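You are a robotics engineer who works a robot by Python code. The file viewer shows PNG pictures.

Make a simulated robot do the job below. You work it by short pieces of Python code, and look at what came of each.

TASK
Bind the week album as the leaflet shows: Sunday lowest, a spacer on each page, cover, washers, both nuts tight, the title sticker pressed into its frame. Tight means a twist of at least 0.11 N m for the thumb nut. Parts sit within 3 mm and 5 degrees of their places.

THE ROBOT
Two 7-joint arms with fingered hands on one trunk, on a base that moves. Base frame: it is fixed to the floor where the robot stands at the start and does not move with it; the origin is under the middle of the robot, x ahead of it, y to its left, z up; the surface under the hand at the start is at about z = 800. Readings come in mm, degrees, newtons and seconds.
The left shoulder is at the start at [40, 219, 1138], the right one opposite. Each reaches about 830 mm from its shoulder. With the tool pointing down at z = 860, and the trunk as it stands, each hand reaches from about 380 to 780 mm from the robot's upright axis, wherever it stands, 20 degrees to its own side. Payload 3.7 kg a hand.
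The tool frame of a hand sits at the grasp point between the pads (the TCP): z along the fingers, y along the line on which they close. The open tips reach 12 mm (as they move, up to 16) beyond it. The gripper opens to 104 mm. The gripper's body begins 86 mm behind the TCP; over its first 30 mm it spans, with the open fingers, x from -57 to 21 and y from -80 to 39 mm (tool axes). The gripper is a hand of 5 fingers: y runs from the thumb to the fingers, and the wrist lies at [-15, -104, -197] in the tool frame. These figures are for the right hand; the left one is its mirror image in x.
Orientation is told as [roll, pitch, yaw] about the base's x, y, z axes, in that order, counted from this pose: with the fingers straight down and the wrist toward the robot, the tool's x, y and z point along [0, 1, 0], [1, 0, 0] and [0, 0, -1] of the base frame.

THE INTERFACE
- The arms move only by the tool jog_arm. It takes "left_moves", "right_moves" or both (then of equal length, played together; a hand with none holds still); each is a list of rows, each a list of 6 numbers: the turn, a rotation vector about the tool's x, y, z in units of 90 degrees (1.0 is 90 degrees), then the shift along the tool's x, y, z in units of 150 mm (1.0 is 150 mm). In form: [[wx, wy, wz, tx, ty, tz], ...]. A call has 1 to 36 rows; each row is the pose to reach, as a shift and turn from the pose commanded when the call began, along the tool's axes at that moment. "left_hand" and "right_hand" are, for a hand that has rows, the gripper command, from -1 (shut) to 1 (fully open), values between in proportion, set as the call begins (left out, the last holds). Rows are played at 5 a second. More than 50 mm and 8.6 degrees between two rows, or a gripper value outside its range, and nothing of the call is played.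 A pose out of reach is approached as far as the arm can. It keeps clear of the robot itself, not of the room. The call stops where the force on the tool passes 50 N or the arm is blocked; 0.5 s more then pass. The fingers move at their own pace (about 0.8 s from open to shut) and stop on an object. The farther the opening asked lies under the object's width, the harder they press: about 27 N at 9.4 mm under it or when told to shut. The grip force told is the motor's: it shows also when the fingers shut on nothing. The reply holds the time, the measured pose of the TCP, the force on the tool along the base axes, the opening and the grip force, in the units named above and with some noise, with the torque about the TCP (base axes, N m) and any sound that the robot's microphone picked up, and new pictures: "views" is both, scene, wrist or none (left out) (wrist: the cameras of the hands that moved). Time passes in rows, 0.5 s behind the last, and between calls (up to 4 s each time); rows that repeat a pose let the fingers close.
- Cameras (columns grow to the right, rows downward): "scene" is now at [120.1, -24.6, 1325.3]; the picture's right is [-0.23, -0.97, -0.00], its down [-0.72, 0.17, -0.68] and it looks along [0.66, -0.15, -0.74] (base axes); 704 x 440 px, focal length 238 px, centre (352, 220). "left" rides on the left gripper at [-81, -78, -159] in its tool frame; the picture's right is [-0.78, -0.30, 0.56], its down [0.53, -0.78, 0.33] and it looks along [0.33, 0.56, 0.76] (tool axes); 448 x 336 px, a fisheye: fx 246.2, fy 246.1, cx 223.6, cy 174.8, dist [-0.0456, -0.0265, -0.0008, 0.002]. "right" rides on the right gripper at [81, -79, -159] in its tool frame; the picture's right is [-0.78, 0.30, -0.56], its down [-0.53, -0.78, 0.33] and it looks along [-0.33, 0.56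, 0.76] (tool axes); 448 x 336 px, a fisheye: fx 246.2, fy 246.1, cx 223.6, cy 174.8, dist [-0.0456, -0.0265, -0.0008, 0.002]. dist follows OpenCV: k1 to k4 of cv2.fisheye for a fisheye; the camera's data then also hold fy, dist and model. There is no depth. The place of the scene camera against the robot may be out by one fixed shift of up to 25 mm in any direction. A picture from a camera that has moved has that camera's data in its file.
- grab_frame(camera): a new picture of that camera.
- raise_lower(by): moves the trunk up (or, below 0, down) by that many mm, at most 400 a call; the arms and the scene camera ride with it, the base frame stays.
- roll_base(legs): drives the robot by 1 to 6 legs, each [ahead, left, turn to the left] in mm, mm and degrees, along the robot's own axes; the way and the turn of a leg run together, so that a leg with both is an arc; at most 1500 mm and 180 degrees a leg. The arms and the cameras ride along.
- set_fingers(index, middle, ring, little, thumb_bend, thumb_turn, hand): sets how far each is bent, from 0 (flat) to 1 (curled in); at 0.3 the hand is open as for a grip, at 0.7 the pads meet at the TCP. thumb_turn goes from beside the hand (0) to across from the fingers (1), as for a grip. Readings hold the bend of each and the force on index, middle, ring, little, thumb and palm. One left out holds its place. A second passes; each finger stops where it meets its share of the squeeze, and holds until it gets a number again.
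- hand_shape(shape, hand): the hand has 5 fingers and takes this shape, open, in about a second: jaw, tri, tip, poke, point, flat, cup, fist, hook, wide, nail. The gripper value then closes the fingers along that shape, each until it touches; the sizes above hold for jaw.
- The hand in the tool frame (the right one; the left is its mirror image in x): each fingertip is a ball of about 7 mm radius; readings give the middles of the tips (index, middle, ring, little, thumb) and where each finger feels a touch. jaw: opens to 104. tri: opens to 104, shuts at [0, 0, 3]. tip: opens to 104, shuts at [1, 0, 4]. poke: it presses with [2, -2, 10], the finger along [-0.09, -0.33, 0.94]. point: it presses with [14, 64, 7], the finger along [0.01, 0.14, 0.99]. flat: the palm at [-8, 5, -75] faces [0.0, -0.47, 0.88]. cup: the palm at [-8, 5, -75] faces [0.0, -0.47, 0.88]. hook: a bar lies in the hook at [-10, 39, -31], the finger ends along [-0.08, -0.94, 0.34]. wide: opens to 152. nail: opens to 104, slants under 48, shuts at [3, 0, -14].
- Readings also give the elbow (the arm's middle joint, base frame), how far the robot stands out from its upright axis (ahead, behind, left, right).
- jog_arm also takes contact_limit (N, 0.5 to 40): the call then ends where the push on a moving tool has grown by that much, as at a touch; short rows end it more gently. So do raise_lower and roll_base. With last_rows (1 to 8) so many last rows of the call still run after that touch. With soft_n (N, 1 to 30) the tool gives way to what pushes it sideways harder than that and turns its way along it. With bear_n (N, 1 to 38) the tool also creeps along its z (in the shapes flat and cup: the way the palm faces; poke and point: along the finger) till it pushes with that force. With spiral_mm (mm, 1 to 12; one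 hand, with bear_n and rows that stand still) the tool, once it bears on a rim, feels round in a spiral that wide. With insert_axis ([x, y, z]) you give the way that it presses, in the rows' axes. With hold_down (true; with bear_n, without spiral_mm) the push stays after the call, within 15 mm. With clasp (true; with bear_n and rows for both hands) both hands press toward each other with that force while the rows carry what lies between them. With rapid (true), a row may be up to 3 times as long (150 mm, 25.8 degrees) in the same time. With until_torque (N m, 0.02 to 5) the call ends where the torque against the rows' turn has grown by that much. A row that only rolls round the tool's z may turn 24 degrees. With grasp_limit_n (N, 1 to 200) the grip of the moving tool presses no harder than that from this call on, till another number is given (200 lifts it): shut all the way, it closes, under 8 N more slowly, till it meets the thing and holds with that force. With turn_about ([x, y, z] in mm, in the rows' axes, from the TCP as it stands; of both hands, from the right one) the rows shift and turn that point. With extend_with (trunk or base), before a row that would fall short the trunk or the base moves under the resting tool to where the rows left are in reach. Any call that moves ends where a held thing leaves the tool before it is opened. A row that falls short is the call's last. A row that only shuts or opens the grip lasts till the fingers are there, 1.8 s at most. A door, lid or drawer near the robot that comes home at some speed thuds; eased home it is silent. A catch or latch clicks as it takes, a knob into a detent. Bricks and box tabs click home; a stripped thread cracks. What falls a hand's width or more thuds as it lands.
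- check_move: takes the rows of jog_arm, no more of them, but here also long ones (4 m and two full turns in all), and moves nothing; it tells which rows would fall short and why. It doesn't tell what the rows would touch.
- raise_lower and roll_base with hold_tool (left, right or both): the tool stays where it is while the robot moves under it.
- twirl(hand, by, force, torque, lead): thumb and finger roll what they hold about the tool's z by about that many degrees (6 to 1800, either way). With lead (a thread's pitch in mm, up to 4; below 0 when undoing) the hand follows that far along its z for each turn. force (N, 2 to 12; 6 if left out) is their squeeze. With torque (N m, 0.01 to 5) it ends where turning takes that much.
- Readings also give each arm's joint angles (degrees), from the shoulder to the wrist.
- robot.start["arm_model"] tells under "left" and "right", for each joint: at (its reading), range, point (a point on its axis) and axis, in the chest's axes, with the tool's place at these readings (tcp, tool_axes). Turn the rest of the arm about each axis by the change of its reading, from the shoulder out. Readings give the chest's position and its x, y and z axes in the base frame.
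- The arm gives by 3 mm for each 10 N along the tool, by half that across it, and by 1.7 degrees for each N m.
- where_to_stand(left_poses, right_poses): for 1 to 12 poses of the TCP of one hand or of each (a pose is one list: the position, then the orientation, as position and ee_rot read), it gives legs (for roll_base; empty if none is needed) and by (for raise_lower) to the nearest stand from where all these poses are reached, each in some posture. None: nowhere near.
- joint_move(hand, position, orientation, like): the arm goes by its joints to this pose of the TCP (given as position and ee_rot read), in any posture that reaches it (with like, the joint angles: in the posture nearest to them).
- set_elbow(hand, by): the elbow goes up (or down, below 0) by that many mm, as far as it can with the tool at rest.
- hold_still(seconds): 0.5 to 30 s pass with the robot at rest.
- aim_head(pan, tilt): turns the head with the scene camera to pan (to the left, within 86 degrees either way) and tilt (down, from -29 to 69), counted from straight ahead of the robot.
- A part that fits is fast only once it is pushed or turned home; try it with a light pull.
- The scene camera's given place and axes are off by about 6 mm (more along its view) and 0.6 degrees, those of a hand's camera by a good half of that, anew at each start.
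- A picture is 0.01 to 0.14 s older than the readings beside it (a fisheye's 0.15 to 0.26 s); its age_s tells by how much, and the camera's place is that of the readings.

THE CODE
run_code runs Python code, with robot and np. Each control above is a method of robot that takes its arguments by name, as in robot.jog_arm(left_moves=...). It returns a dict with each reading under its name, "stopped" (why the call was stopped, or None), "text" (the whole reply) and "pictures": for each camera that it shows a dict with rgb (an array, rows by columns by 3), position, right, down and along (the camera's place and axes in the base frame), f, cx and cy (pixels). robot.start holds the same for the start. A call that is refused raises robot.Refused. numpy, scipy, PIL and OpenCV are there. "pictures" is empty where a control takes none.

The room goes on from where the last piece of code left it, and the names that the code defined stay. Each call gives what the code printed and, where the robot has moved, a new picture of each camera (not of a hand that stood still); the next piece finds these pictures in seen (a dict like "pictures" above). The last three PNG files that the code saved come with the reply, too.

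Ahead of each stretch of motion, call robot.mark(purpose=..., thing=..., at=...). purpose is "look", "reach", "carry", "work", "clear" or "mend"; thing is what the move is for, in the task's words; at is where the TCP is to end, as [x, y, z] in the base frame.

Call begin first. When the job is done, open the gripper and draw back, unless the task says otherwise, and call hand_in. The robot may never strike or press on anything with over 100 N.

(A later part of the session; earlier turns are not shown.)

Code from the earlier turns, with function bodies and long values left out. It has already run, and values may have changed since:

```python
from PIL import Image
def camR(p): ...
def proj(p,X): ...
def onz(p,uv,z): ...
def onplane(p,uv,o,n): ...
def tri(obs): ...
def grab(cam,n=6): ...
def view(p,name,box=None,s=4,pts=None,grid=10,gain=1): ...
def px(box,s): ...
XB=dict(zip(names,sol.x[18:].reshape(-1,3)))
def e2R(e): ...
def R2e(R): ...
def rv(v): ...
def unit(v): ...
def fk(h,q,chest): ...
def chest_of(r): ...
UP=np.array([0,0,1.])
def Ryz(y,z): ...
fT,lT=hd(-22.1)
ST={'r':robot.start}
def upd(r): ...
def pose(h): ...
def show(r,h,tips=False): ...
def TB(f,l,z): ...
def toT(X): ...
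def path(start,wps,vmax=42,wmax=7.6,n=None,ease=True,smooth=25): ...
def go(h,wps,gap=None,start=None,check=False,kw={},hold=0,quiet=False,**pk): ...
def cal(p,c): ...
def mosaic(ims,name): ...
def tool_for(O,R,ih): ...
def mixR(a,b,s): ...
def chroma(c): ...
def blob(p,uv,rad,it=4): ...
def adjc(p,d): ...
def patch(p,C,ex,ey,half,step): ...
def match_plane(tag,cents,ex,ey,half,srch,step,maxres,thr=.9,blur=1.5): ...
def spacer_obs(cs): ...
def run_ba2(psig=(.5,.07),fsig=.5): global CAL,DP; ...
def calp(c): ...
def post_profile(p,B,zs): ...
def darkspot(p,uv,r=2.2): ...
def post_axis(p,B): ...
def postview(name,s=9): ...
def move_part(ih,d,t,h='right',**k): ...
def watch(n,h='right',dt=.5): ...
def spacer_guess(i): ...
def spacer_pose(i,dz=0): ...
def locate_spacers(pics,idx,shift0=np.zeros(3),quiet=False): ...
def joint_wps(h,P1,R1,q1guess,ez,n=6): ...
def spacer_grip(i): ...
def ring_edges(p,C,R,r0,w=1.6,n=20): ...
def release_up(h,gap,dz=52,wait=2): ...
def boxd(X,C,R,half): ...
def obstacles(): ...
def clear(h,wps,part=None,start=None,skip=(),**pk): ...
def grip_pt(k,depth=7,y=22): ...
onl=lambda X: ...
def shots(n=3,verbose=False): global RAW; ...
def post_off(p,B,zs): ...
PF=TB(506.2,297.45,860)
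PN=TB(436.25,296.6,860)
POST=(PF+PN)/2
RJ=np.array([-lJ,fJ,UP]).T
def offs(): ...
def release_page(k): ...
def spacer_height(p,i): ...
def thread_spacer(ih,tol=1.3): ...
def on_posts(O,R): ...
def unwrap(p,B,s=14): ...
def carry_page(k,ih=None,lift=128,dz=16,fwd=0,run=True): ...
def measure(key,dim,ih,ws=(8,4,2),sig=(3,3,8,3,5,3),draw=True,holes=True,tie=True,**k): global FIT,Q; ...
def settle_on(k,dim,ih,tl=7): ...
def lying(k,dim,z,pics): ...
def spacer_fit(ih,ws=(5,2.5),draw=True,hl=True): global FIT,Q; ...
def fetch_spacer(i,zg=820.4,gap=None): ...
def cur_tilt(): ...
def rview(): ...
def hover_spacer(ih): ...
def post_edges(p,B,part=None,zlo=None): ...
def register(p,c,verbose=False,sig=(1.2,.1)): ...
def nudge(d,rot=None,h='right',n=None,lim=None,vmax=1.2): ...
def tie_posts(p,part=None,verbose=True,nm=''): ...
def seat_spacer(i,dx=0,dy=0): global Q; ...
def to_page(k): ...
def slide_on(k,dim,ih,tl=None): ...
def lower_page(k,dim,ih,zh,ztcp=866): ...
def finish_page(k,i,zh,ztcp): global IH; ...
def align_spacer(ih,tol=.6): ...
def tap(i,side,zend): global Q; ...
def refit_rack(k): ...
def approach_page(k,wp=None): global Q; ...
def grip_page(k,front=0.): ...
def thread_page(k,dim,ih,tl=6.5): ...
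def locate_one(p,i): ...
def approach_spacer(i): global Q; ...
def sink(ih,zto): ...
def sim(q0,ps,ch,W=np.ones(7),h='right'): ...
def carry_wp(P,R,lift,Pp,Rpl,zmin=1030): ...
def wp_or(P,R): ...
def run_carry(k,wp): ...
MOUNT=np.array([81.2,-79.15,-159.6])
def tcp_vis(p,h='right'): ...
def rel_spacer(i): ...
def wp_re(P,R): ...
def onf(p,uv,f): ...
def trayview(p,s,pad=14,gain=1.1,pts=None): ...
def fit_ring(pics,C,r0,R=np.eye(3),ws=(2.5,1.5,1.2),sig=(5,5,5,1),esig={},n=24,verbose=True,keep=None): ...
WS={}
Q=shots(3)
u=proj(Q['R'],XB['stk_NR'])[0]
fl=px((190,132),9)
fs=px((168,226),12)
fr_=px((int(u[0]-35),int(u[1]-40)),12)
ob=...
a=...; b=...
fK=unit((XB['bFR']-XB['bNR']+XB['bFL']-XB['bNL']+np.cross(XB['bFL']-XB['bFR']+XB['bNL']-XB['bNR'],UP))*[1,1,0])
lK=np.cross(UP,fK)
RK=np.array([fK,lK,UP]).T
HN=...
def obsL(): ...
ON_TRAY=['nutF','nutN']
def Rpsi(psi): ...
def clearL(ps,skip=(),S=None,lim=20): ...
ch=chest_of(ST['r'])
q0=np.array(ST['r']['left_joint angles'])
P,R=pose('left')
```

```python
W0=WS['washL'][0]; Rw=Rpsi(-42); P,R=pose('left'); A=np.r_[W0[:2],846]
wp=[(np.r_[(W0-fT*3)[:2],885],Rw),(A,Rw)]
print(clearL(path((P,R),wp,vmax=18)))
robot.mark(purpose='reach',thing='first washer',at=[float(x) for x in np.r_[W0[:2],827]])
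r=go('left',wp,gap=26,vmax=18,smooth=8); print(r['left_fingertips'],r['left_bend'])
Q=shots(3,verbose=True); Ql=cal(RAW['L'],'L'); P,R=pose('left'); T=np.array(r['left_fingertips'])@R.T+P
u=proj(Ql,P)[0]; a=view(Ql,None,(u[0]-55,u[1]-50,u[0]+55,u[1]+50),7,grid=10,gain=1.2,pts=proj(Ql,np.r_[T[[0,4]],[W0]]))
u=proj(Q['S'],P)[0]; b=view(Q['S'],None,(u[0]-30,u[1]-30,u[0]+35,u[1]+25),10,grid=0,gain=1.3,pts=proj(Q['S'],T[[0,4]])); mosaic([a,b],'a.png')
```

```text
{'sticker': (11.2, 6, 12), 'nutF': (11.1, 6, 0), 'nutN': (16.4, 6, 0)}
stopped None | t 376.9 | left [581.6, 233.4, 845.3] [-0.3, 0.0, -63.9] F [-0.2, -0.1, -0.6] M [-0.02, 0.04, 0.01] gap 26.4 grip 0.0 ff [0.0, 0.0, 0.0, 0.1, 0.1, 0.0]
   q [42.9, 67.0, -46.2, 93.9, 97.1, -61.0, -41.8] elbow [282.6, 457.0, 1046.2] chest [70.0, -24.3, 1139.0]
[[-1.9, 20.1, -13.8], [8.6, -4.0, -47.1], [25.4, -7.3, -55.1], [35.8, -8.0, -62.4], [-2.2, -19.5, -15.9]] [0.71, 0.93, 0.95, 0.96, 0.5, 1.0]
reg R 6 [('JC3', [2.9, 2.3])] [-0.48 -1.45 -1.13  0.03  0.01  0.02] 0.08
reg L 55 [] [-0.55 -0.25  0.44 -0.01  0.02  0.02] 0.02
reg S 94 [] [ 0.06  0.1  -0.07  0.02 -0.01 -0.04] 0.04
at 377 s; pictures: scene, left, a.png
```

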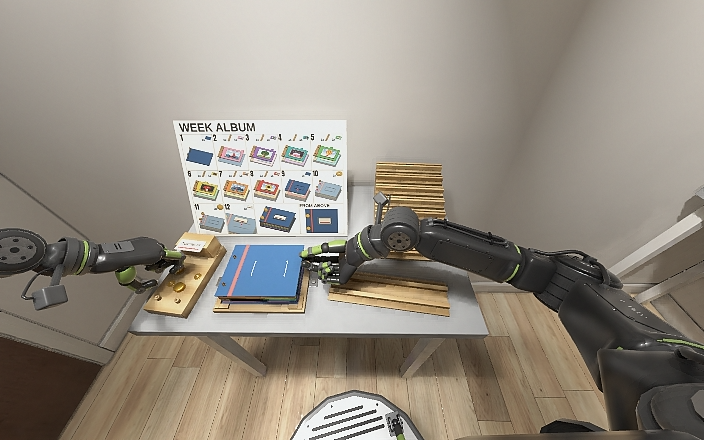

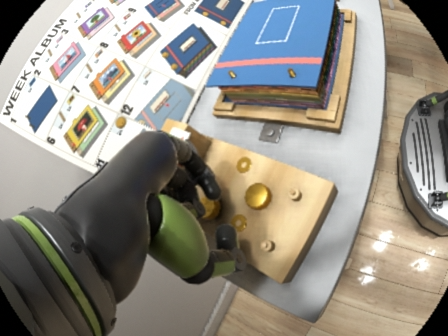

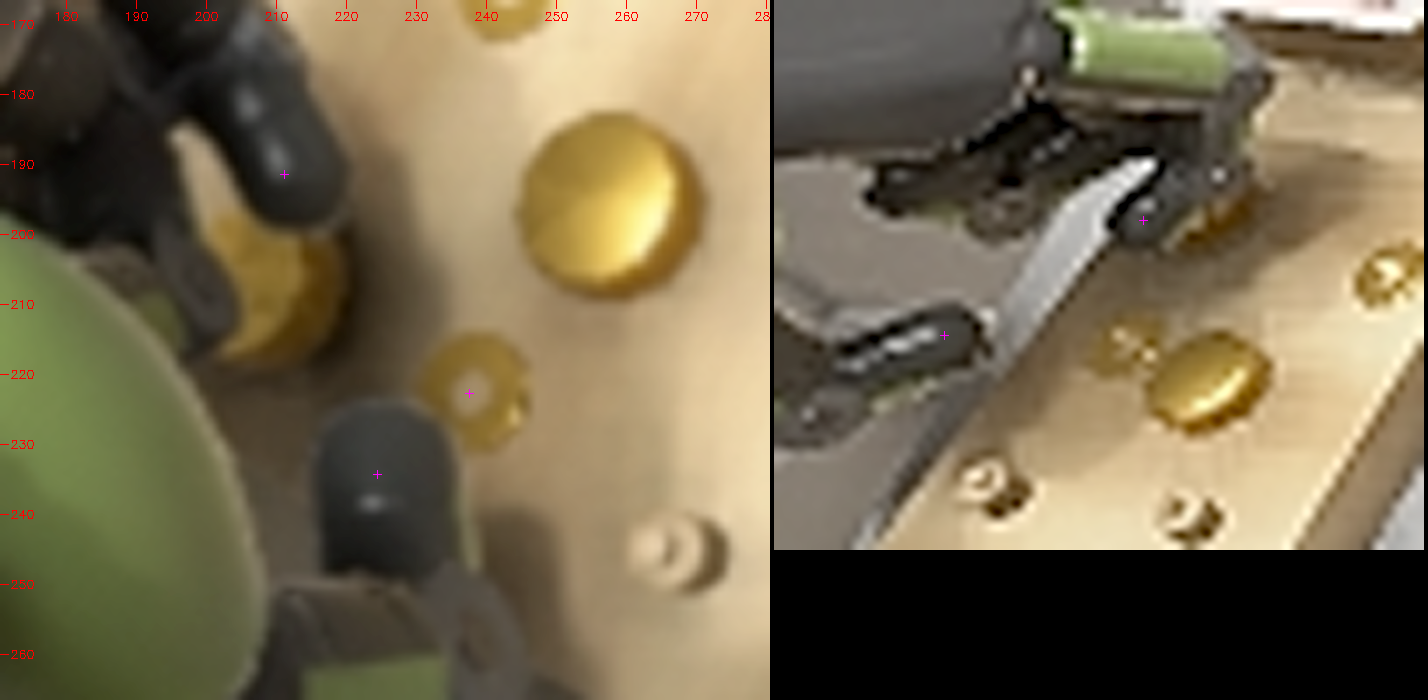

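```python
Cw,ro=fit_ring(dict(L=Ql),np.r_[W0[:2],825.0],8.1,sig=(3,3,.01,.5),keep=lambda k,e: e[1][0]>233 or e[1][1]<222)
Ch,rh=fit_ring(dict(L=Ql),np.r_[W0[:2],825.3],3,sig=(3,3,.01,.5),ws=(1.5,1.2))
print('washer in tool',R.T@(Cw-P),R.T@(Ch-P))
print('vision TCP - reading',toT(Q['L']['position']-Ql['position']))
u=proj(Q['S'],P)[0]; fs=px((int(u[0]-30),int(u[1]-30)),10)
for nm,a,x in [('idxDIP',(1218,178),-6),('idxPIP',(1240,78),-12),('midDIP',(1003,212),12),('thIP',(815,412),-8)]:
    X=np.reshape(onplane(Q['S'],fs(a[0]-774,a[1]),P+R[:,0]*x,R[:,0]),-1); print(nm,R.T@(X-P))
HN=np.array([[-2,20,-14,7],[-6,37,-24,8],[-9,41,-35,8],[-12,43,-46,9],[-15,37,-64,9],[-19,32,-82,12],[12,4,-24,8],[13,22,-28,8],[14,40,-33,9],[8,36,-58,9],[28,2,-31,8],[29,19,-35,8],[30,37,-39,9],[27,34,-55,8],[40,0,-38,7],[42,15,-42,8],[45,30,-46,8],[45,28,-62,8],[0,30,-88,13],[22,30,-88,13],[44,26,-90,14],[-2,-19.5,-16,8],[-6,-42,-27,10],[-5,-46,-60,13],[-5,-45,-100,22],[15,-20,-115,40],[15,-60,-150,40],[15,-104,-197,50],[-81,-79,-159,28]],float)
u=proj(Q['S'],P)[0]; view(Q['S'],'a.png',(u[0]-45,u[1]-30,u[0]+35,u[1]+25),10,grid=0,gain=1.4,pts=proj(Q['S'],HN[:24,:3]@R.T+P));
for psi in (-50,-42,-35):
    Rw=Rpsi(psi); print(psi,clearL([(np.r_[(Cw-Rw@[-2.2,.3,0])[:2],816.5],Rw)]))
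```

```text
ring [450.75 435.87 825.  ] r 7.97 {'L': (17, 0.53)}
ring [451.37 436.03 825.3 ] r 2.73 {'L': (24, 0.15)}
washer in tool [ 0.5  -0.77 20.3 ] [ 1.04 -0.41 19.99]
vision TCP - reading [ 0.74 -0.08  0.06]
idxDIP [ -6.    36.09 -16.56]
idxPIP [-12.    52.68 -44.03]
midDIP [ 12.     1.59 -24.22]
thIP [ -8.   -42.2  -21.99]
-50 {'block': (13.7, 0, 16), 'sticker': (4.4, 0, 16), 'nutF': (4.0, 0, 7), 'nutN': (8.7, 0, 0)}
-42 {'block': (16.4, 0, 16), 'sticker': (8.8, 0, 16), 'nutF': (4.0, 0, 7), 'nutN': (11.4, 0, 0)}
-35 {'block': (19.1, 0, 12), 'sticker': (12.5, 0, 12), 'nutF': (3.6, 0, 0), 'nutN': (13.6, 0, 0)}
at 377 s; pictures: a.png
```

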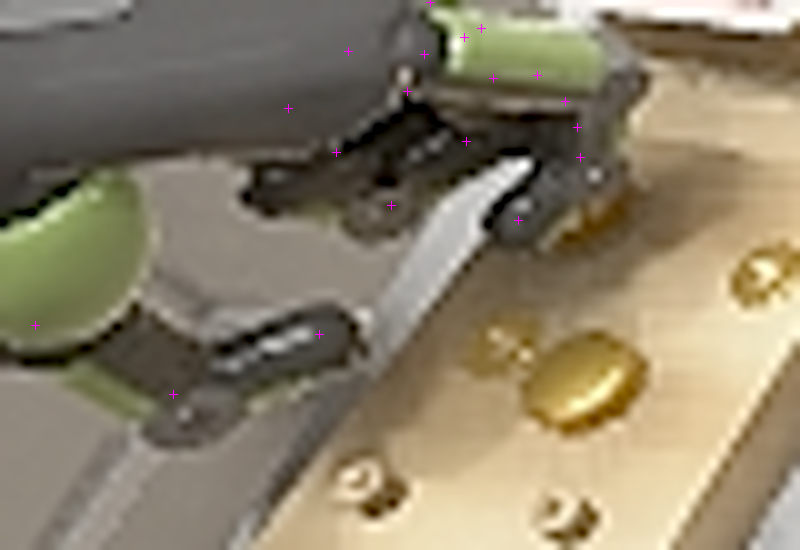

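```python
HN[1]=[-4,37,-19,8]; HN[2]=[-8,43,-31,8]; HN[3]=[-12,48,-43,9]; HN[22]=[-3,-42,-22,10]
Cw=(Cw+Ch)/2; P,R=pose('left'); Rw=Rpsi(-42.5); A=np.r_[(Cw-Rw@[-2.3,.3,0])[:2],821]
r=go('left',[(A+UP*10,Rw),(A,Rw)],vmax=8,smooth=3,kw=dict(contact_limit=3))
if not r['stopped']:
    r=upd(robot.jog_arm(left_moves=[[0.]*6]*3,bear_n=3)); show(r,'left',True); print(r.get('left_touch')); print(r['text'][:300])
Ql=cal(grab('left',3),'L'); P,R=pose('left'); T=np.array(r['left_fingertips'])@R.T+P
u=proj(Ql,P)[0]; view(Ql,'a.png',(u[0]-55,u[1]-50,u[0]+55,u[1]+45),7,grid=10,gain=1.4,pts=proj(Ql,np.r_[T[[0,4]],[Cw]]));
```

```text
stopped None | t 378.4 | left [585.0, 234.9, 821.4] [0.4, -0.1, -64.6] F [-1.1, -0.1, -1.2] M [-0.04, -0.02, -0.01] gap 26.5 grip 0.0 ff [0.0, 0.0, 0.1, 0.0, 0.1, 0.0]
   q [40.6, 65.6, -46.6, 91.5, 96.8, -58.8, -45.5] elbow [281.0, 452.8, 1040.0] chest [70.0, -24.3, 1139.0]
stopped None | t 379.3 | left [584.9, 235.8, 817.4] [0.4, -0.1, -64.6] F [-0.1, 0.2, 0.7] M [-0.02, -0.02, 0.0] gap 26.5 grip 0.1 ff [1.0, 0.0, 0.0, 0.0, 0.0, 0.0]
   q [40.3, 65.4, -46.7, 91.2, 96.7, -58.4, -45.8] elbow [283.3, 451.1, 1040.9] chest [70.0, -24.4, 1139.0]
   tips [[-1.9, 20.1, -13.8], [8.6, -4.0, -47.1], [25.4, -7.3, -55.1], [35.8, -8.0, -62.4], [-1.9, -20.3, -15.0]] bend [0.71, 0.93, 0.95, 0.96, 0.5, 1.0]
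[[-6.2, 17.0, -7.4], None, None, None, None]
clock: 379.3
left_position: [584.9, 235.8, 817.4]
left_ee_rot: [0.4, -0.1, -64.6]
left_force: [-0.1, 0.2, 0.7]
left_mean force: [-0.15, -0.28, -0.22]
left_moment: [-0.02, -0.02, 0.0]
left_finger_gap: 26.5
left_gripper_force: 0.1
left_shape: nail
left_bend: [0.71, 0.93, 0.95, 0.96, 0.5, 1.0]
left_fin
at 379 s; pictures: scene, left, a.png
```

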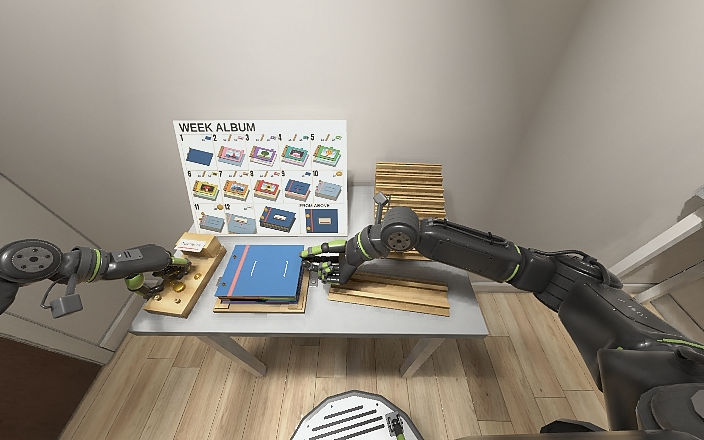

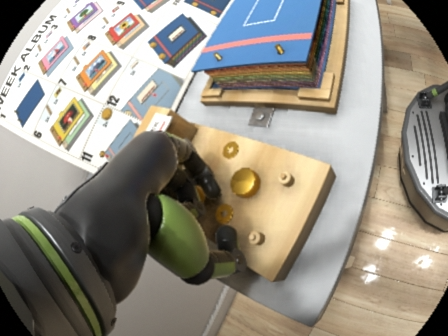

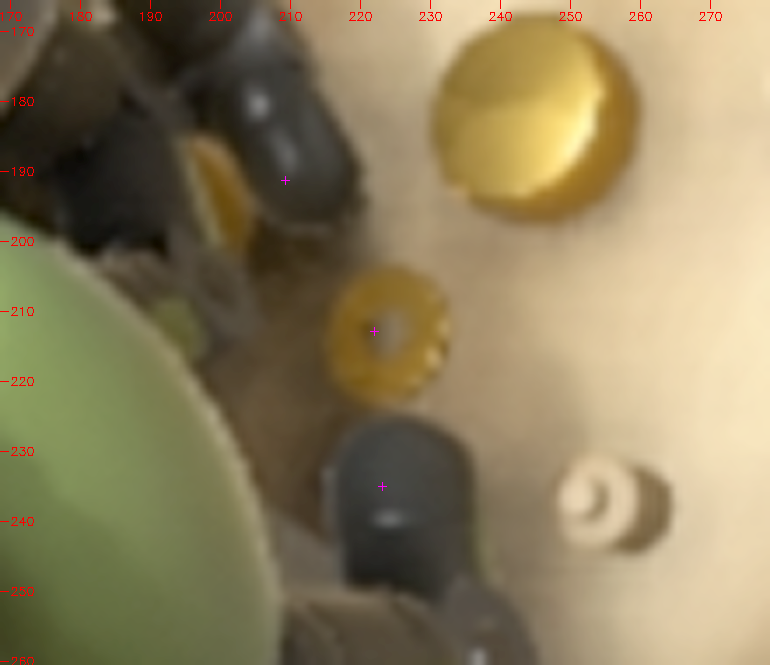

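```python
robot.mark(purpose='reach',thing='first washer',at=[float(x) for x in pose('left')[0]])
r=upd(robot.jog_arm(left_moves=[[0.]*6]*4,bear_n=3)); show(r,'left',True); print(r.get('left_touch'),r.get('left_mean force'))
r=upd(robot.jog_arm(left_moves=[[0.]*6]*3,left_hand=-1,bear_n=3,grasp_limit_n=5)); show(r,'left',True); print(r.get('left_touch'),r.get('left_mean force'))
def handview(s=7,gain=1.4,pts=None,box=(185,175,260,245)):
    return view(Ql,None,box,s,grid=10,gain=gain,pts=pts)
Ql=cal(grab('left',3),'L'); Image.fromarray(handview(10)).save('a.png')
```

```text
stopped None | t 380.3 | left [584.9, 235.5, 817.4] [0.4, -0.2, -64.7] F [0.3, -0.1, 4.5] M [-0.08, -0.01, -0.02] gap 25.6 grip 0.0 ff [4.2, 0.1, 0.0, 0.0, 0.0, 0.1]
   q [40.3, 65.4, -46.6, 91.1, 96.8, -58.3, -45.9] elbow [283.3, 451.1, 1040.9] chest [69.9, -24.0, 1140.1]
   tips [[-1.9, 20.1, -13.8], [8.6, -4.0, -47.1], [25.4, -7.3, -55.1], [35.8, -8.0, -62.4], [-1.9, -20.3, -15.0]] bend [0.71, 0.93, 0.95, 0.96, 0.5, 1.0]
[[-6.1, 16.9, -7.1], None, None, None, None] [0.21, -0.04, 2.68]
stopped None | t 381.6 | left [584.8, 234.9, 818.9] [0.4, -0.1, -64.7] F [1.7, -0.7, 2.9] M [0.02, 0.0, 0.01] gap 11.0 grip 4.6 ff [3.3, 0.1, 0.0, 0.0, 0.8, 0.1]
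   q [40.3, 65.4, -46.6, 91.2, 96.7, -58.4, -45.7] elbow [281.7, 449.0, 1037.5] chest [70.1, -24.2, 1140.1]
   tips [[-3.9, 7.1, -14.6], [8.6, -4.0, -47.1], [25.4, -7.3, -55.1], [35.8, -8.0, -62.4], [-1.9, -19.3, -15.0]] bend [0.76, 0.93, 0.95, 0.96, 0.5, 1.0]
[[-4.2, 4.0, -8.3], None, None, None, [-4.4, -14.0, -8.4]] [0.63, -0.78, 2.6]
at 382 s; pictures: scene, left, a.png
```

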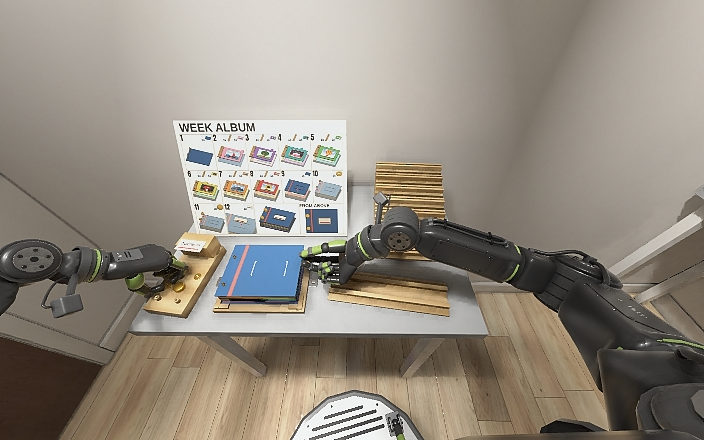

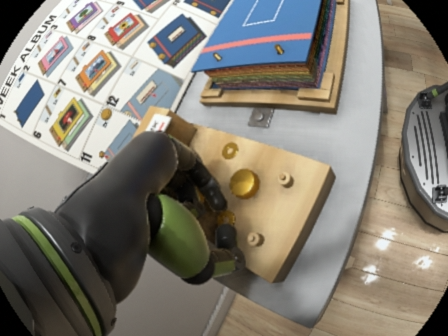

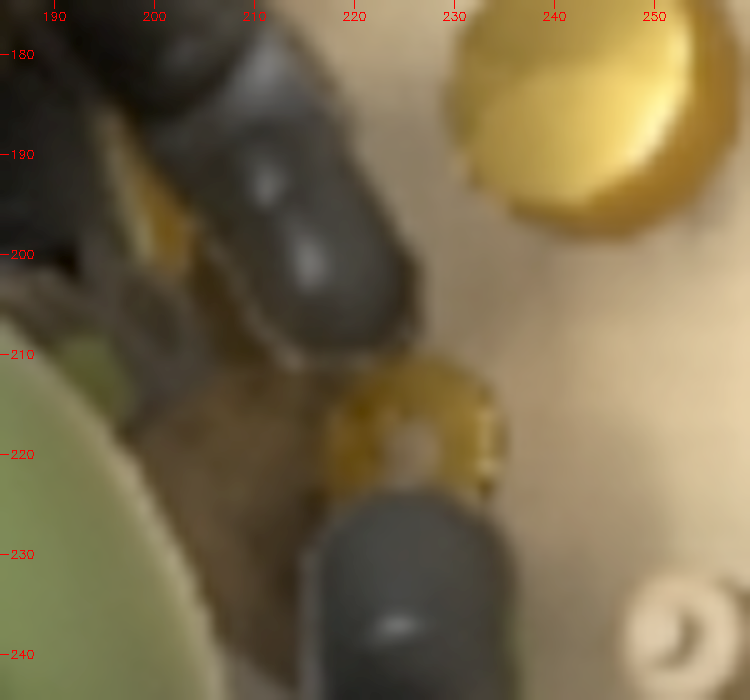

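```python
robot.mark(purpose='carry',thing='first washer',at=[float(x) for x in PN+UP*2])
r=upd(robot.jog_arm(left_moves=[[0,0,0,0,0,-z/150] for z in (4,12,20,28)])); show(r,'left',True); print(r.get('left_touch'))
Q=shots(3); Ql=cal(RAW['L'],'L'); P,R=pose('left')
u=proj(Q['S'],P)[0]; b=view(Q['S'],None,(u[0]-30,u[1]-25,u[0]+30,u[1]+20),12,grid=0,gain=1.3); mosaic([handview(10),b],'a.png')
```

```text
stopped stopped in row 3 (left hand): the held thing left the tool; the commanded pose is now the measured one | t 382.7 | left [584.5, 236.5, 824.5] [0.4, -0.1, -64.7] F [-0.3, -0.5, 0.7] M [-0.02, -0.02, -0.01] gap 0.0 grip 3.4 ff [0.1, 0.1, 0.1, 0.0, 0.1, 0.0]
   q [40.8, 65.6, -46.3, 91.6, 96.7, -59.3, -45.3] elbow [282.5, 452.9, 1041.1] chest [69.9, -22.9, 1139.4]
   tips [[-5.4, 4.1, -14.1], [7.3, -3.6, -47.5], [25.4, -7.3, -55.1], [35.8, -8.0, -62.4], [-3.0, -8.0, -15.2]] bend [0.76, 0.93, 0.95, 0.96, 0.5, 1.0]
None
at 383 s; pictures: scene, left, a.png
```

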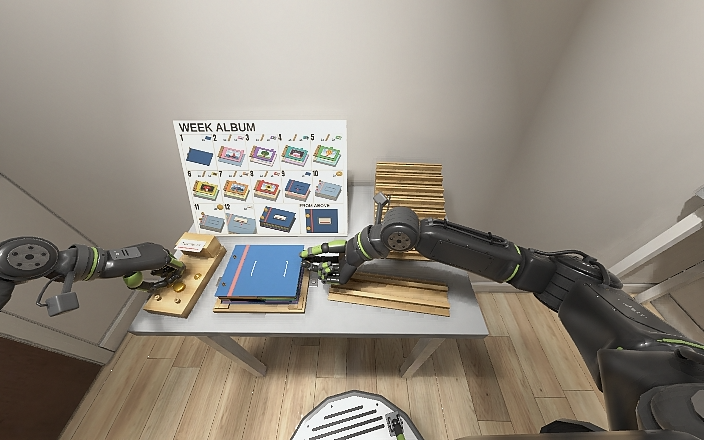

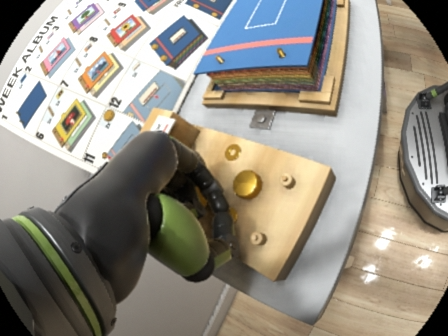

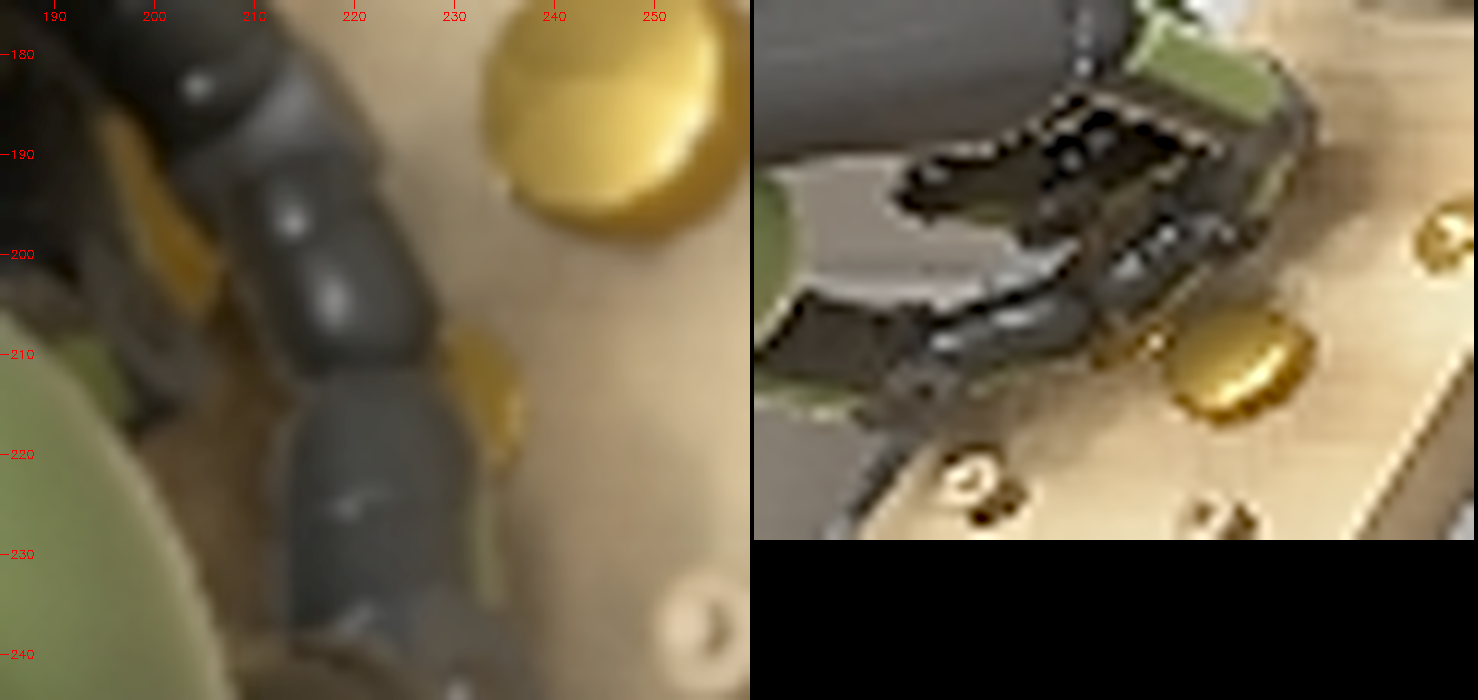

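```python
robot.mark(purpose='mend',thing='first washer',at=[float(x) for x in np.r_[pose('left')[0][:2],817]])
P,R=pose('left'); Rw=Rpsi(-42.5)@rv([-1.7,0,0]); print('thumb lower by',((Rw@[0,17,0])[2]-(Rw@[0,-14,0])[2]))
r=go('left',[(np.r_[P[:2],823],Rw)],gap=25,n=2,hold=1); print(r['left_fingertips'])
def tool_cam(p,h='left'):
    """the hand camera in the tool frame, free of reading noise"""
    q=dict(p); M=MOUNT['L' if h=='left' else 'R']; return M
print(MOUNT)
Q=shots(3); Ql=cal(RAW['L'],'L'); P,R=pose('left'); print(R.T@(Ql['position']-P), R.T@Ql['right'],R.T@Ql['down'],R.T@Ql['along'])
Image.fromarray(handview(10)).save('a.png')
```

```text
thumb lower by 0.9196535666384336
stopped None | t 383.7 | left [584.8, 235.9, 823.1] [-0.1, -1.7, -64.7] F [0.0, 0.3, 0.4] M [0.03, 0.02, 0.0] gap 24.6 grip 0.1 ff [0.0, 0.1, 0.0, 0.0, 0.0, 0.0]
   q [39.6, 65.8, -45.5, 90.9, 98.9, -58.3, -47.2] elbow [278.5, 452.6, 1037.9] chest [69.7, -22.9, 1139.4]
[[-1.6, 19.3, -13.7], [7.5, -3.9, -48.3], [25.4, -7.3, -55.1], [36.5, -7.1, -62.5], [-1.5, -20.1, -15.3]]
[  81.2   -79.15 -159.6 ]
[ -83.54  -84.81 -162.8 ] [-0.77 -0.3   0.56] [ 0.54 -0.77  0.33] [0.33 0.56 0.76]
at 384 s; pictures: scene, left, a.png
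```

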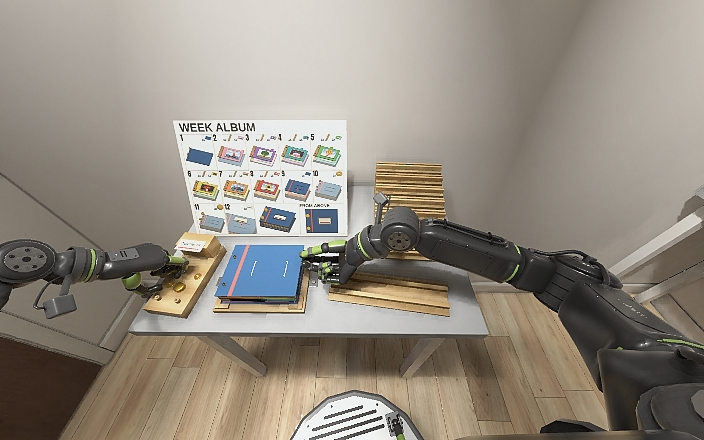

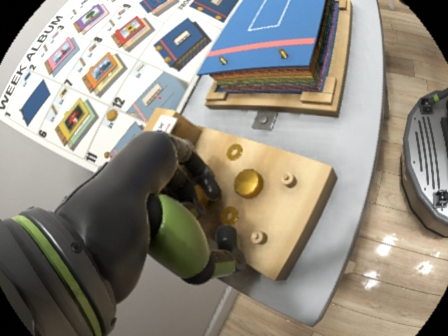

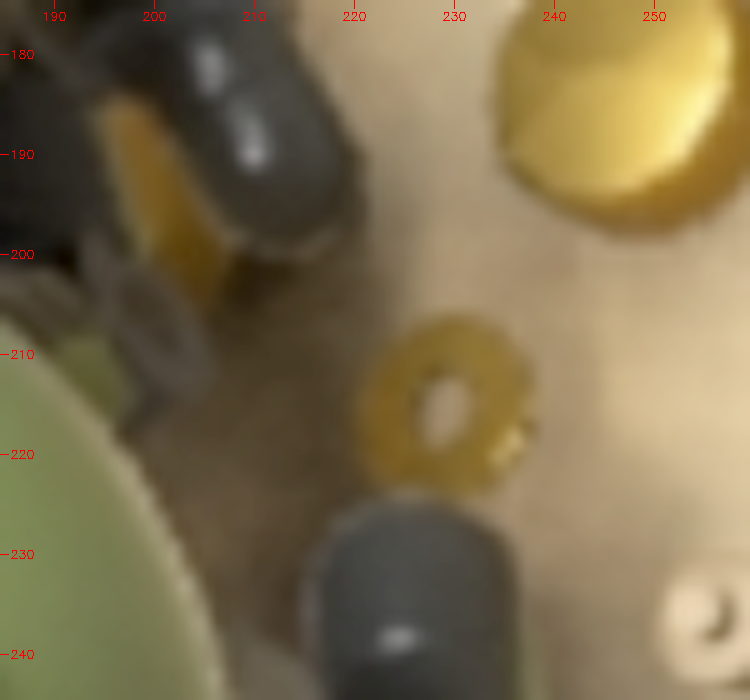

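```python
print(CAL)
g=robot.grab_frame(camera='left'); print([k for k in g.keys()][:12])
ms=[]
for i in range(8):
    g=robot.grab_frame(camera='left'); p=g['pictures']['left'] if 'pictures' in g else g
    P_=np.array(g.get('left_position',pose('left')[0]),float); R_=e2R(g['left_ee_rot']) if 'left_ee_rot' in g else pose('left')[1]
    ms.append(np.r_[R_.T@(np.array(p['position'])-P_),R_.T@np.array(p['right']),R_.T@np.array(p['along'])])
np.set_printoptions(precision=3); print(np.array(ms)); np.set_printoptions(precision=2)
```

```text
{'S': array([-2.79,  1.42,  2.4 , -0.1 , -0.28,  0.22,  0.16]), 'L': array([ 0.75,  1.31, -7.04,  0.2 , -0.15,  0.03,  0.04]), 'R': array([ 2.62, -0.7 ,  3.16,  0.25, -0.24, -0.25, -0.04])}
['stopped', 'text', 'taken', 'pictures']
[[ -81.315  -79.655 -158.291   -0.776   -0.296    0.557    0.334    0.555    0.762]
 [ -81.315  -79.655 -158.291   -0.776   -0.296    0.557    0.334    0.555    0.762]
 [ -81.315  -79.655 -158.291   -0.776   -0.296    0.557    0.334    0.555    0.762]
 [ -81.315  -79.655 -158.291   -0.776   -0.296    0.557    0.334    0.555    0.762]
 [ -81.315  -79.655 -158.291   -0.776   -0.296    0.557    0.334    0.555    0.762]
 [ -81.315  -79.655 -158.291   -0.776   -0.296    0.557    0.334    0.555    0.762]
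 [ -81.315  -79.655 -158.291   -0.776   -0.296    0.557    0.334    0.555    0.762]
 [ -81.315  -79.655 -158.291   -0.776   -0.296    0.557    0.334    0.555    0.762]]
at 384 s; pictures: none, as the robot has not moved
```

```python
P,R=pose('left'); MROT=R.T@camR(RAW['L']); MPOS=np.array([-81.1,-78.6,-158.8])
def lpose(raw=None):
    raw=raw or RAW['L']; Rt=camR(raw)@MROT.T; return raw['position']-Rt@MPOS,Rt
def tips_px(T=None):
    P,R=lpose(); T=np.array(T if T is not None else ST['r']['left_fingertips'])[[0,4]]; return proj(Ql,T@R.T+P)
Pv,Rv=lpose(); print(Pv,P)
Cw,ro=fit_ring(dict(L=Ql),np.r_[np.reshape(onz(Ql,(229,215.3),825.),-1)],8.0,sig=(2,2,.01,.2),keep=lambda k,e: e[1][1]<222)
Ch,rh=fit_ring(dict(L=Ql),np.r_[Cw[:2],825.],2.7,sig=(2,2,.01,.5),ws=(1.5,1.2))
print('washer in tool',Rv.T@(Cw-Pv),Rv.T@(Ch-Pv))
Image.fromarray(handview(10,pts=np.r_[tips_px(),proj(Ql,[Cw])])).save('a.png')
```

```text
[584.16 236.75 822.56] [584.8 235.9 823.1]
ring [448.29 437.16 825.  ] r 8.12 {'L': (12, 0.27)}
ring [447.84 437.06 825.  ] r 2.28 {'L': (24, 0.35)}
washer in tool [-4.08 -1.46 -2.48] [-4.47 -1.72 -2.48]
at 384 s; pictures: a.png
```

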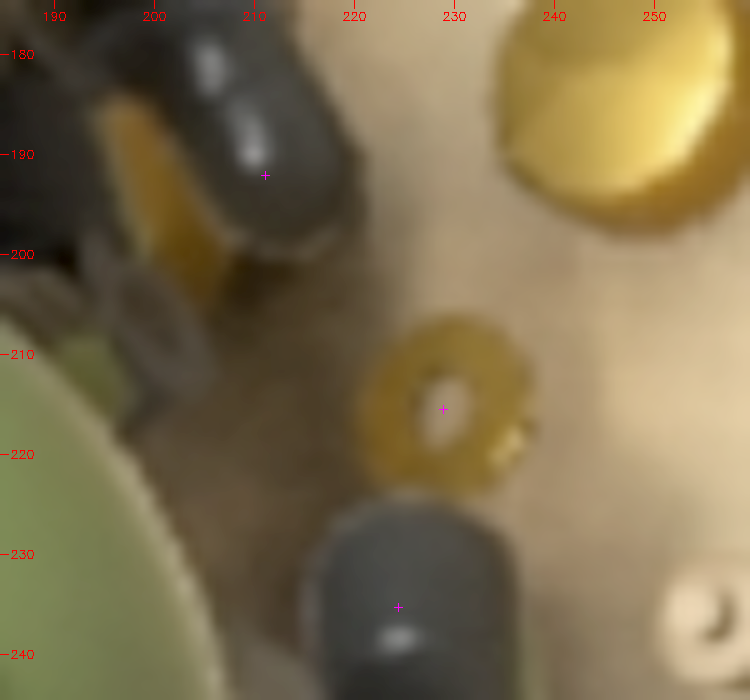

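```python
r=upd(robot.jog_arm(left_moves=[[0.]*6]*6,bear_n=3)); show(r,'left',True); print(r.get('left_touch'),r.get('left_mean force'))
```

```text
stopped None | t 385.1 | left [585.5, 237.2, 817.9] [-0.1, -1.6, -64.7] F [-0.1, 0.1, 3.0] M [0.06, 0.01, 0.01] gap 25.3 grip 0.0 ff [0.0, 0.0, 0.1, 0.0, 2.8, 0.0]
   q [39.2, 65.5, -45.6, 90.4, 98.7, -58.0, -47.7] elbow [279.4, 454.5, 1036.3] chest [69.7, -22.7, 1141.3]
   tips [[-1.6, 19.3, -13.7], [7.5, -3.9, -48.3], [25.4, -7.3, -55.1], [36.5, -7.1, -62.5], [-1.5, -20.1, -15.3]] bend [0.71, 0.93, 0.95, 0.96, 0.5, 1.0]
[None, None, None, None, [0.1, -21.6, -8.8]] [-0.5, 0.51, 0.89]
at 385 s; pictures: scene, left
```

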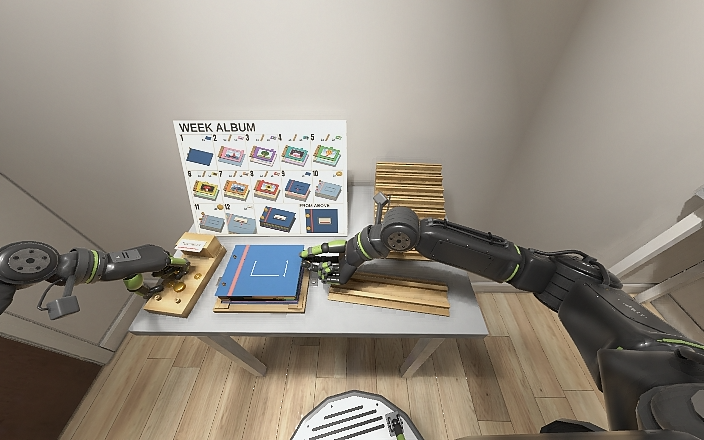

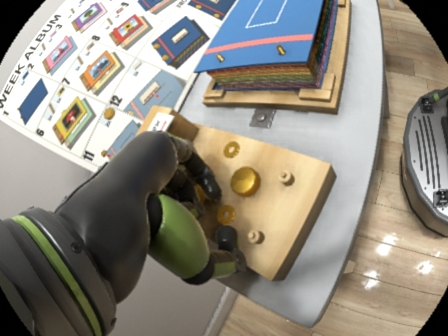

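```python
r=upd(robot.jog_arm(left_moves=[[.8/90,0,0,0,0,0]]*4,bear_n=3)); show(r,'left',True); print(r.get('left_touch'),r.get('left_mean force'))
ff=r['left_finger forces']
if min(ff[0],ff[4])>.4:
    r=upd(robot.jog_arm(left_moves=[[0.]*6]*4,left_hand=-1,bear_n=3,grasp_limit_n=5)); show(r,'left',True); print(r.get('left_touch'),r.get('left_mean force'))
RAW['L']=grab('left',3); Ql=cal(RAW['L'],'L'); Image.fromarray(handview(10,pts=tips_px())).save('a.png'); print(lpose()[0],R2e(lpose()[1]))
```

```text
stopped None | t 386.1 | left [585.9, 236.8, 817.7] [-0.2, -0.9, -64.8] F [0.5, 0.2, 3.2] M [0.03, 0.0, -0.02] gap 25.3 grip 0.0 ff [0.6, 0.0, 0.0, 0.0, 2.1, 0.0]
   q [39.8, 65.2, -45.9, 90.4, 97.8, -58.5, -46.9] elbow [282.0, 450.0, 1035.7] chest [69.8, -22.8, 1141.3]
   tips [[-1.6, 19.3, -13.7], [7.5, -3.9, -48.3], [25.4, -7.3, -55.1], [36.5, -7.1, -62.5], [-1.5, -20.1, -15.3]] bend [0.71, 0.93, 0.95, 0.96, 0.5, 1.0]
[[-6.3, 15.1, -6.9], None, None, None, [-0.8, -20.9, -7.3]] [-0.42, 0.51, 2.73]
stopped None | t 387.4 | left [586.0, 237.0, 817.6] [-0.2, -1.0, -64.8] F [0.0, 0.3, 3.6] M [-0.03, -0.01, 0.05] gap 10.2 grip 5.5 ff [8.0, 0.0, 0.0, 0.0, 6.1, 0.0]
   q [39.7, 65.2, -45.9, 90.4, 97.9, -58.5, -47.0] elbow [282.0, 450.0, 1035.7] chest [70.0, -22.6, 1141.3]
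   tips [[-4.6, 10.7, -14.4], [7.9, -4.3, -49.7], [25.3, -6.7, -58.8], [35.5, -8.8, -63.2], [-2.9, -13.4, -14.7]] bend [0.74, 0.95, 0.97, 0.98, 0.5, 1.0]
[[-3.8, 9.6, -8.0], None, None, None, [-2.2, -8.4, -7.8]] [0.45, -0.41, 3.06]
[584.58 236.54 817.91] [ -0.06  -1.   -64.63]
at 387 s; pictures: scene, left, a.png
```

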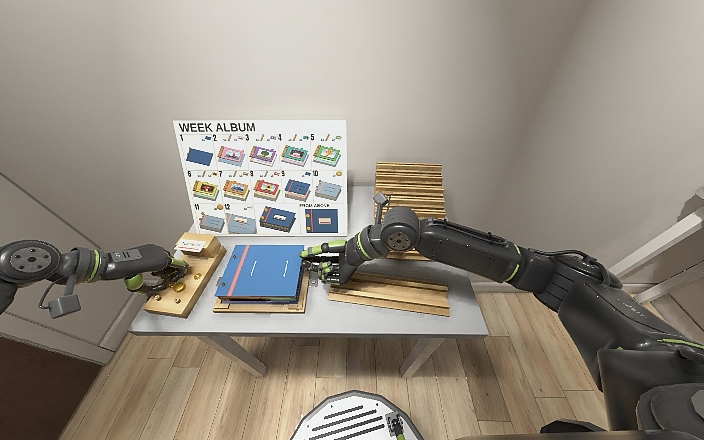

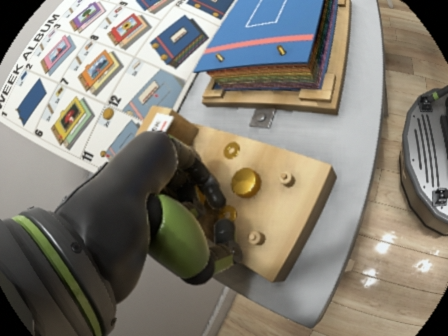

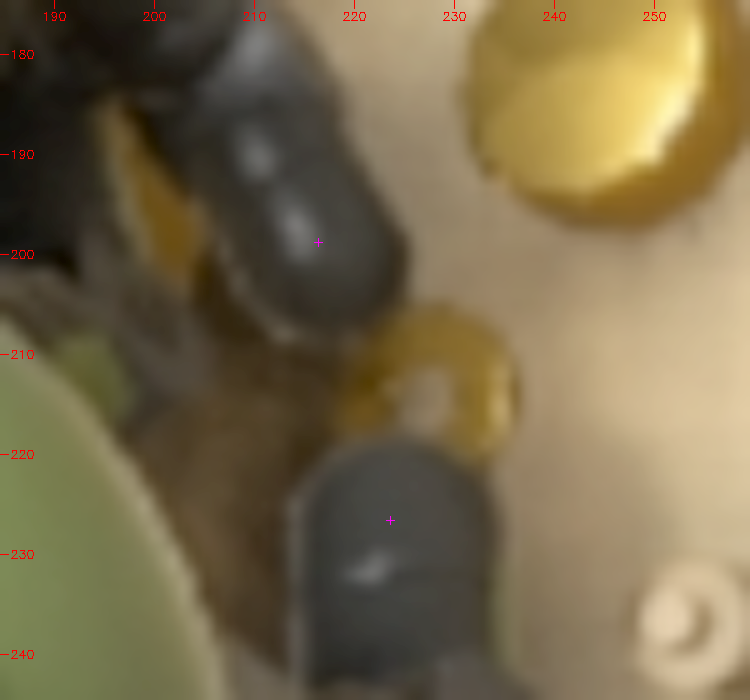

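```python
robot.mark(purpose='carry',thing='first washer',at=[float(x) for x in PN+UP*-5])
r=upd(robot.jog_arm(left_moves=[[0,0,0,0,0,-z/150] for z in (4,12,20,28)])); show(r,'left',True); print(r.get('left_touch'))
Q=shots(3); Ql=cal(RAW['L'],'L'); P,R=pose('left')
u=proj(Q['S'],P)[0]; b=view(Q['S'],None,(u[0]-30,u[1]-25,u[0]+30,u[1]+20),12,grid=0,gain=1.3); mosaic([handview(10,pts=tips_px()),b],'a.png')
```

```text
stopped None | t 388.8 | left [586.1, 237.7, 844.4] [-0.2, -0.9, -64.8] F [-0.2, 0.3, 0.2] M [-0.03, 0.03, 0.0] gap 8.4 grip 2.7 ff [3.8, 0.0, 0.0, 0.1, 3.7, 0.0]
   q [41.9, 66.4, -44.8, 92.2, 98.2, -61.3, -44.6] elbow [284.1, 455.1, 1046.7] chest [70.1, -22.6, 1141.3]
   tips [[-4.1, 10.6, -13.5], [7.0, -2.9, -53.8], [25.1, -5.8, -61.9], [37.6, -6.1, -68.1], [-2.9, -13.4, -14.7]] bend [0.74, 0.98, 0.99, 1.0, 0.5, 1.0]
[[-2.8, 6.0, -7.5], None, None, None, [-5.2, -9.3, -8.1]]
at 389 s; pictures: scene, left, a.png
```

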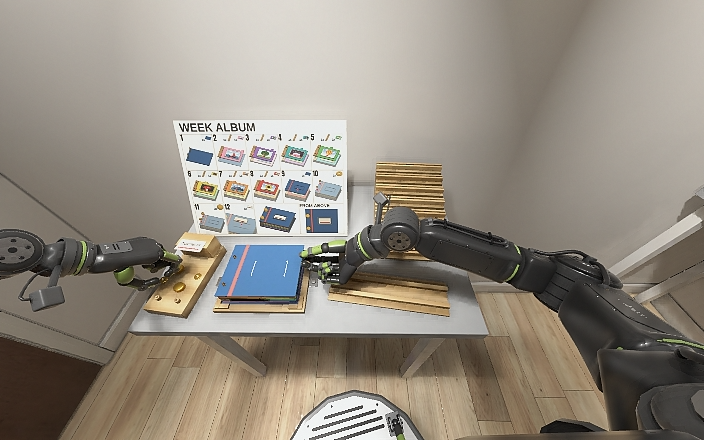

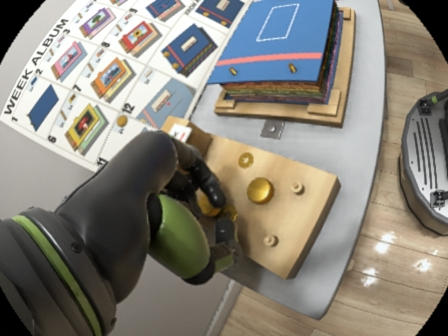

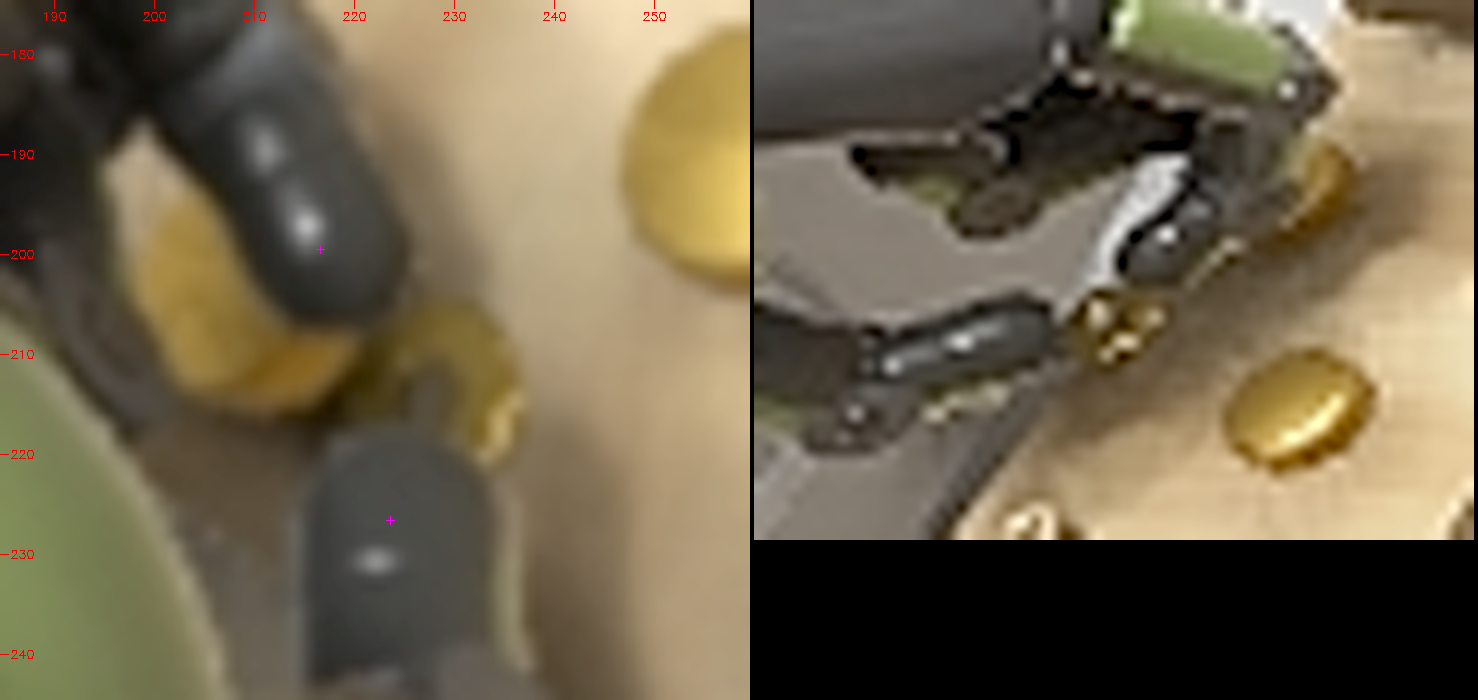

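```python
WIN=np.array([-4.,-1.5,-7.2])    # underside centre of the washer in the tool frame (first guess)
def Rn(psi): return Rpsi(psi)@rv([-.8,0,0])
P,R=pose('left'); Rt=Rn(0); B=PN+UP*20-Rt@WIN
wp=[(P+UP*26-fT*6-lT*8,mixR(R,Rt,.15)),(B+UP*10+lT*45,mixR(R,Rt,.8)),(B+UP*3,Rt),(B,Rt)]
print(clearL(path((P,R),wp,vmax=26,smooth=14)))
r=go('left',wp,vmax=26,smooth=14); print(r['left_fingertips'],r.get('left_touch'))
Q=shots(4,verbose=True); Ql=cal(RAW['L'],'L'); Pv,Rv=lpose(); Wc=Pv+Rv@WIN
def sideview(X,s=14,w=20,h=20,pts=None,c='R',gain=1.2):
    u=proj(Q[c],X)[0]; return view(Q[c],None,(u[0]-w,u[1]-h,u[0]+w,u[1]+h),s,grid=10,gain=gain,pts=None if pts is None else proj(Q[c],pts))
mosaic([handview(10,pts=proj(Q['L'],[Wc,PN+UP*2,PN-UP*6.7]),box=(200,185,265,250)),sideview(PN+UP*10,pts=[Wc,PN+UP*2,PN-UP*6.7],h=23,w=23)],'a.png')
```

```text
{}
stopped None | t 390.9 | left [517.6, 112.0, 873.7] [0.0, -0.8, -22.0] F [0.1, -0.6, 0.4] M [0.0, 0.03, -0.01] gap 7.9 grip 5.2 ff [4.8, 0.0, 0.1, 0.1, 4.7, 0.0]
   q [41.5, 58.4, -49.7, 130.2, 42.2, -76.0, 47.6] elbow [304.2, 429.3, 1015.1] chest [69.9, -23.1, 1141.3]
[[-3.6, 9.4, -12.9], [8.1, -3.1, -55.7], [24.8, -5.8, -64.8], [37.1, -5.8, -69.1], [-2.9, -13.4, -14.7]] [[-2.0, 6.1, -7.0], None, None, None, [-3.3, -9.2, -6.7]]
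reg R 6 [('JC3', [2.8, 2.3])] [-0.47 -1.53 -1.19  0.04  0.    0.03] 0.08
reg L none
reg S 91 [] [ 0.07  0.02 -0.01  0.   -0.   -0.02] 0.04
at 391 s; pictures: scene, left, a.png
```

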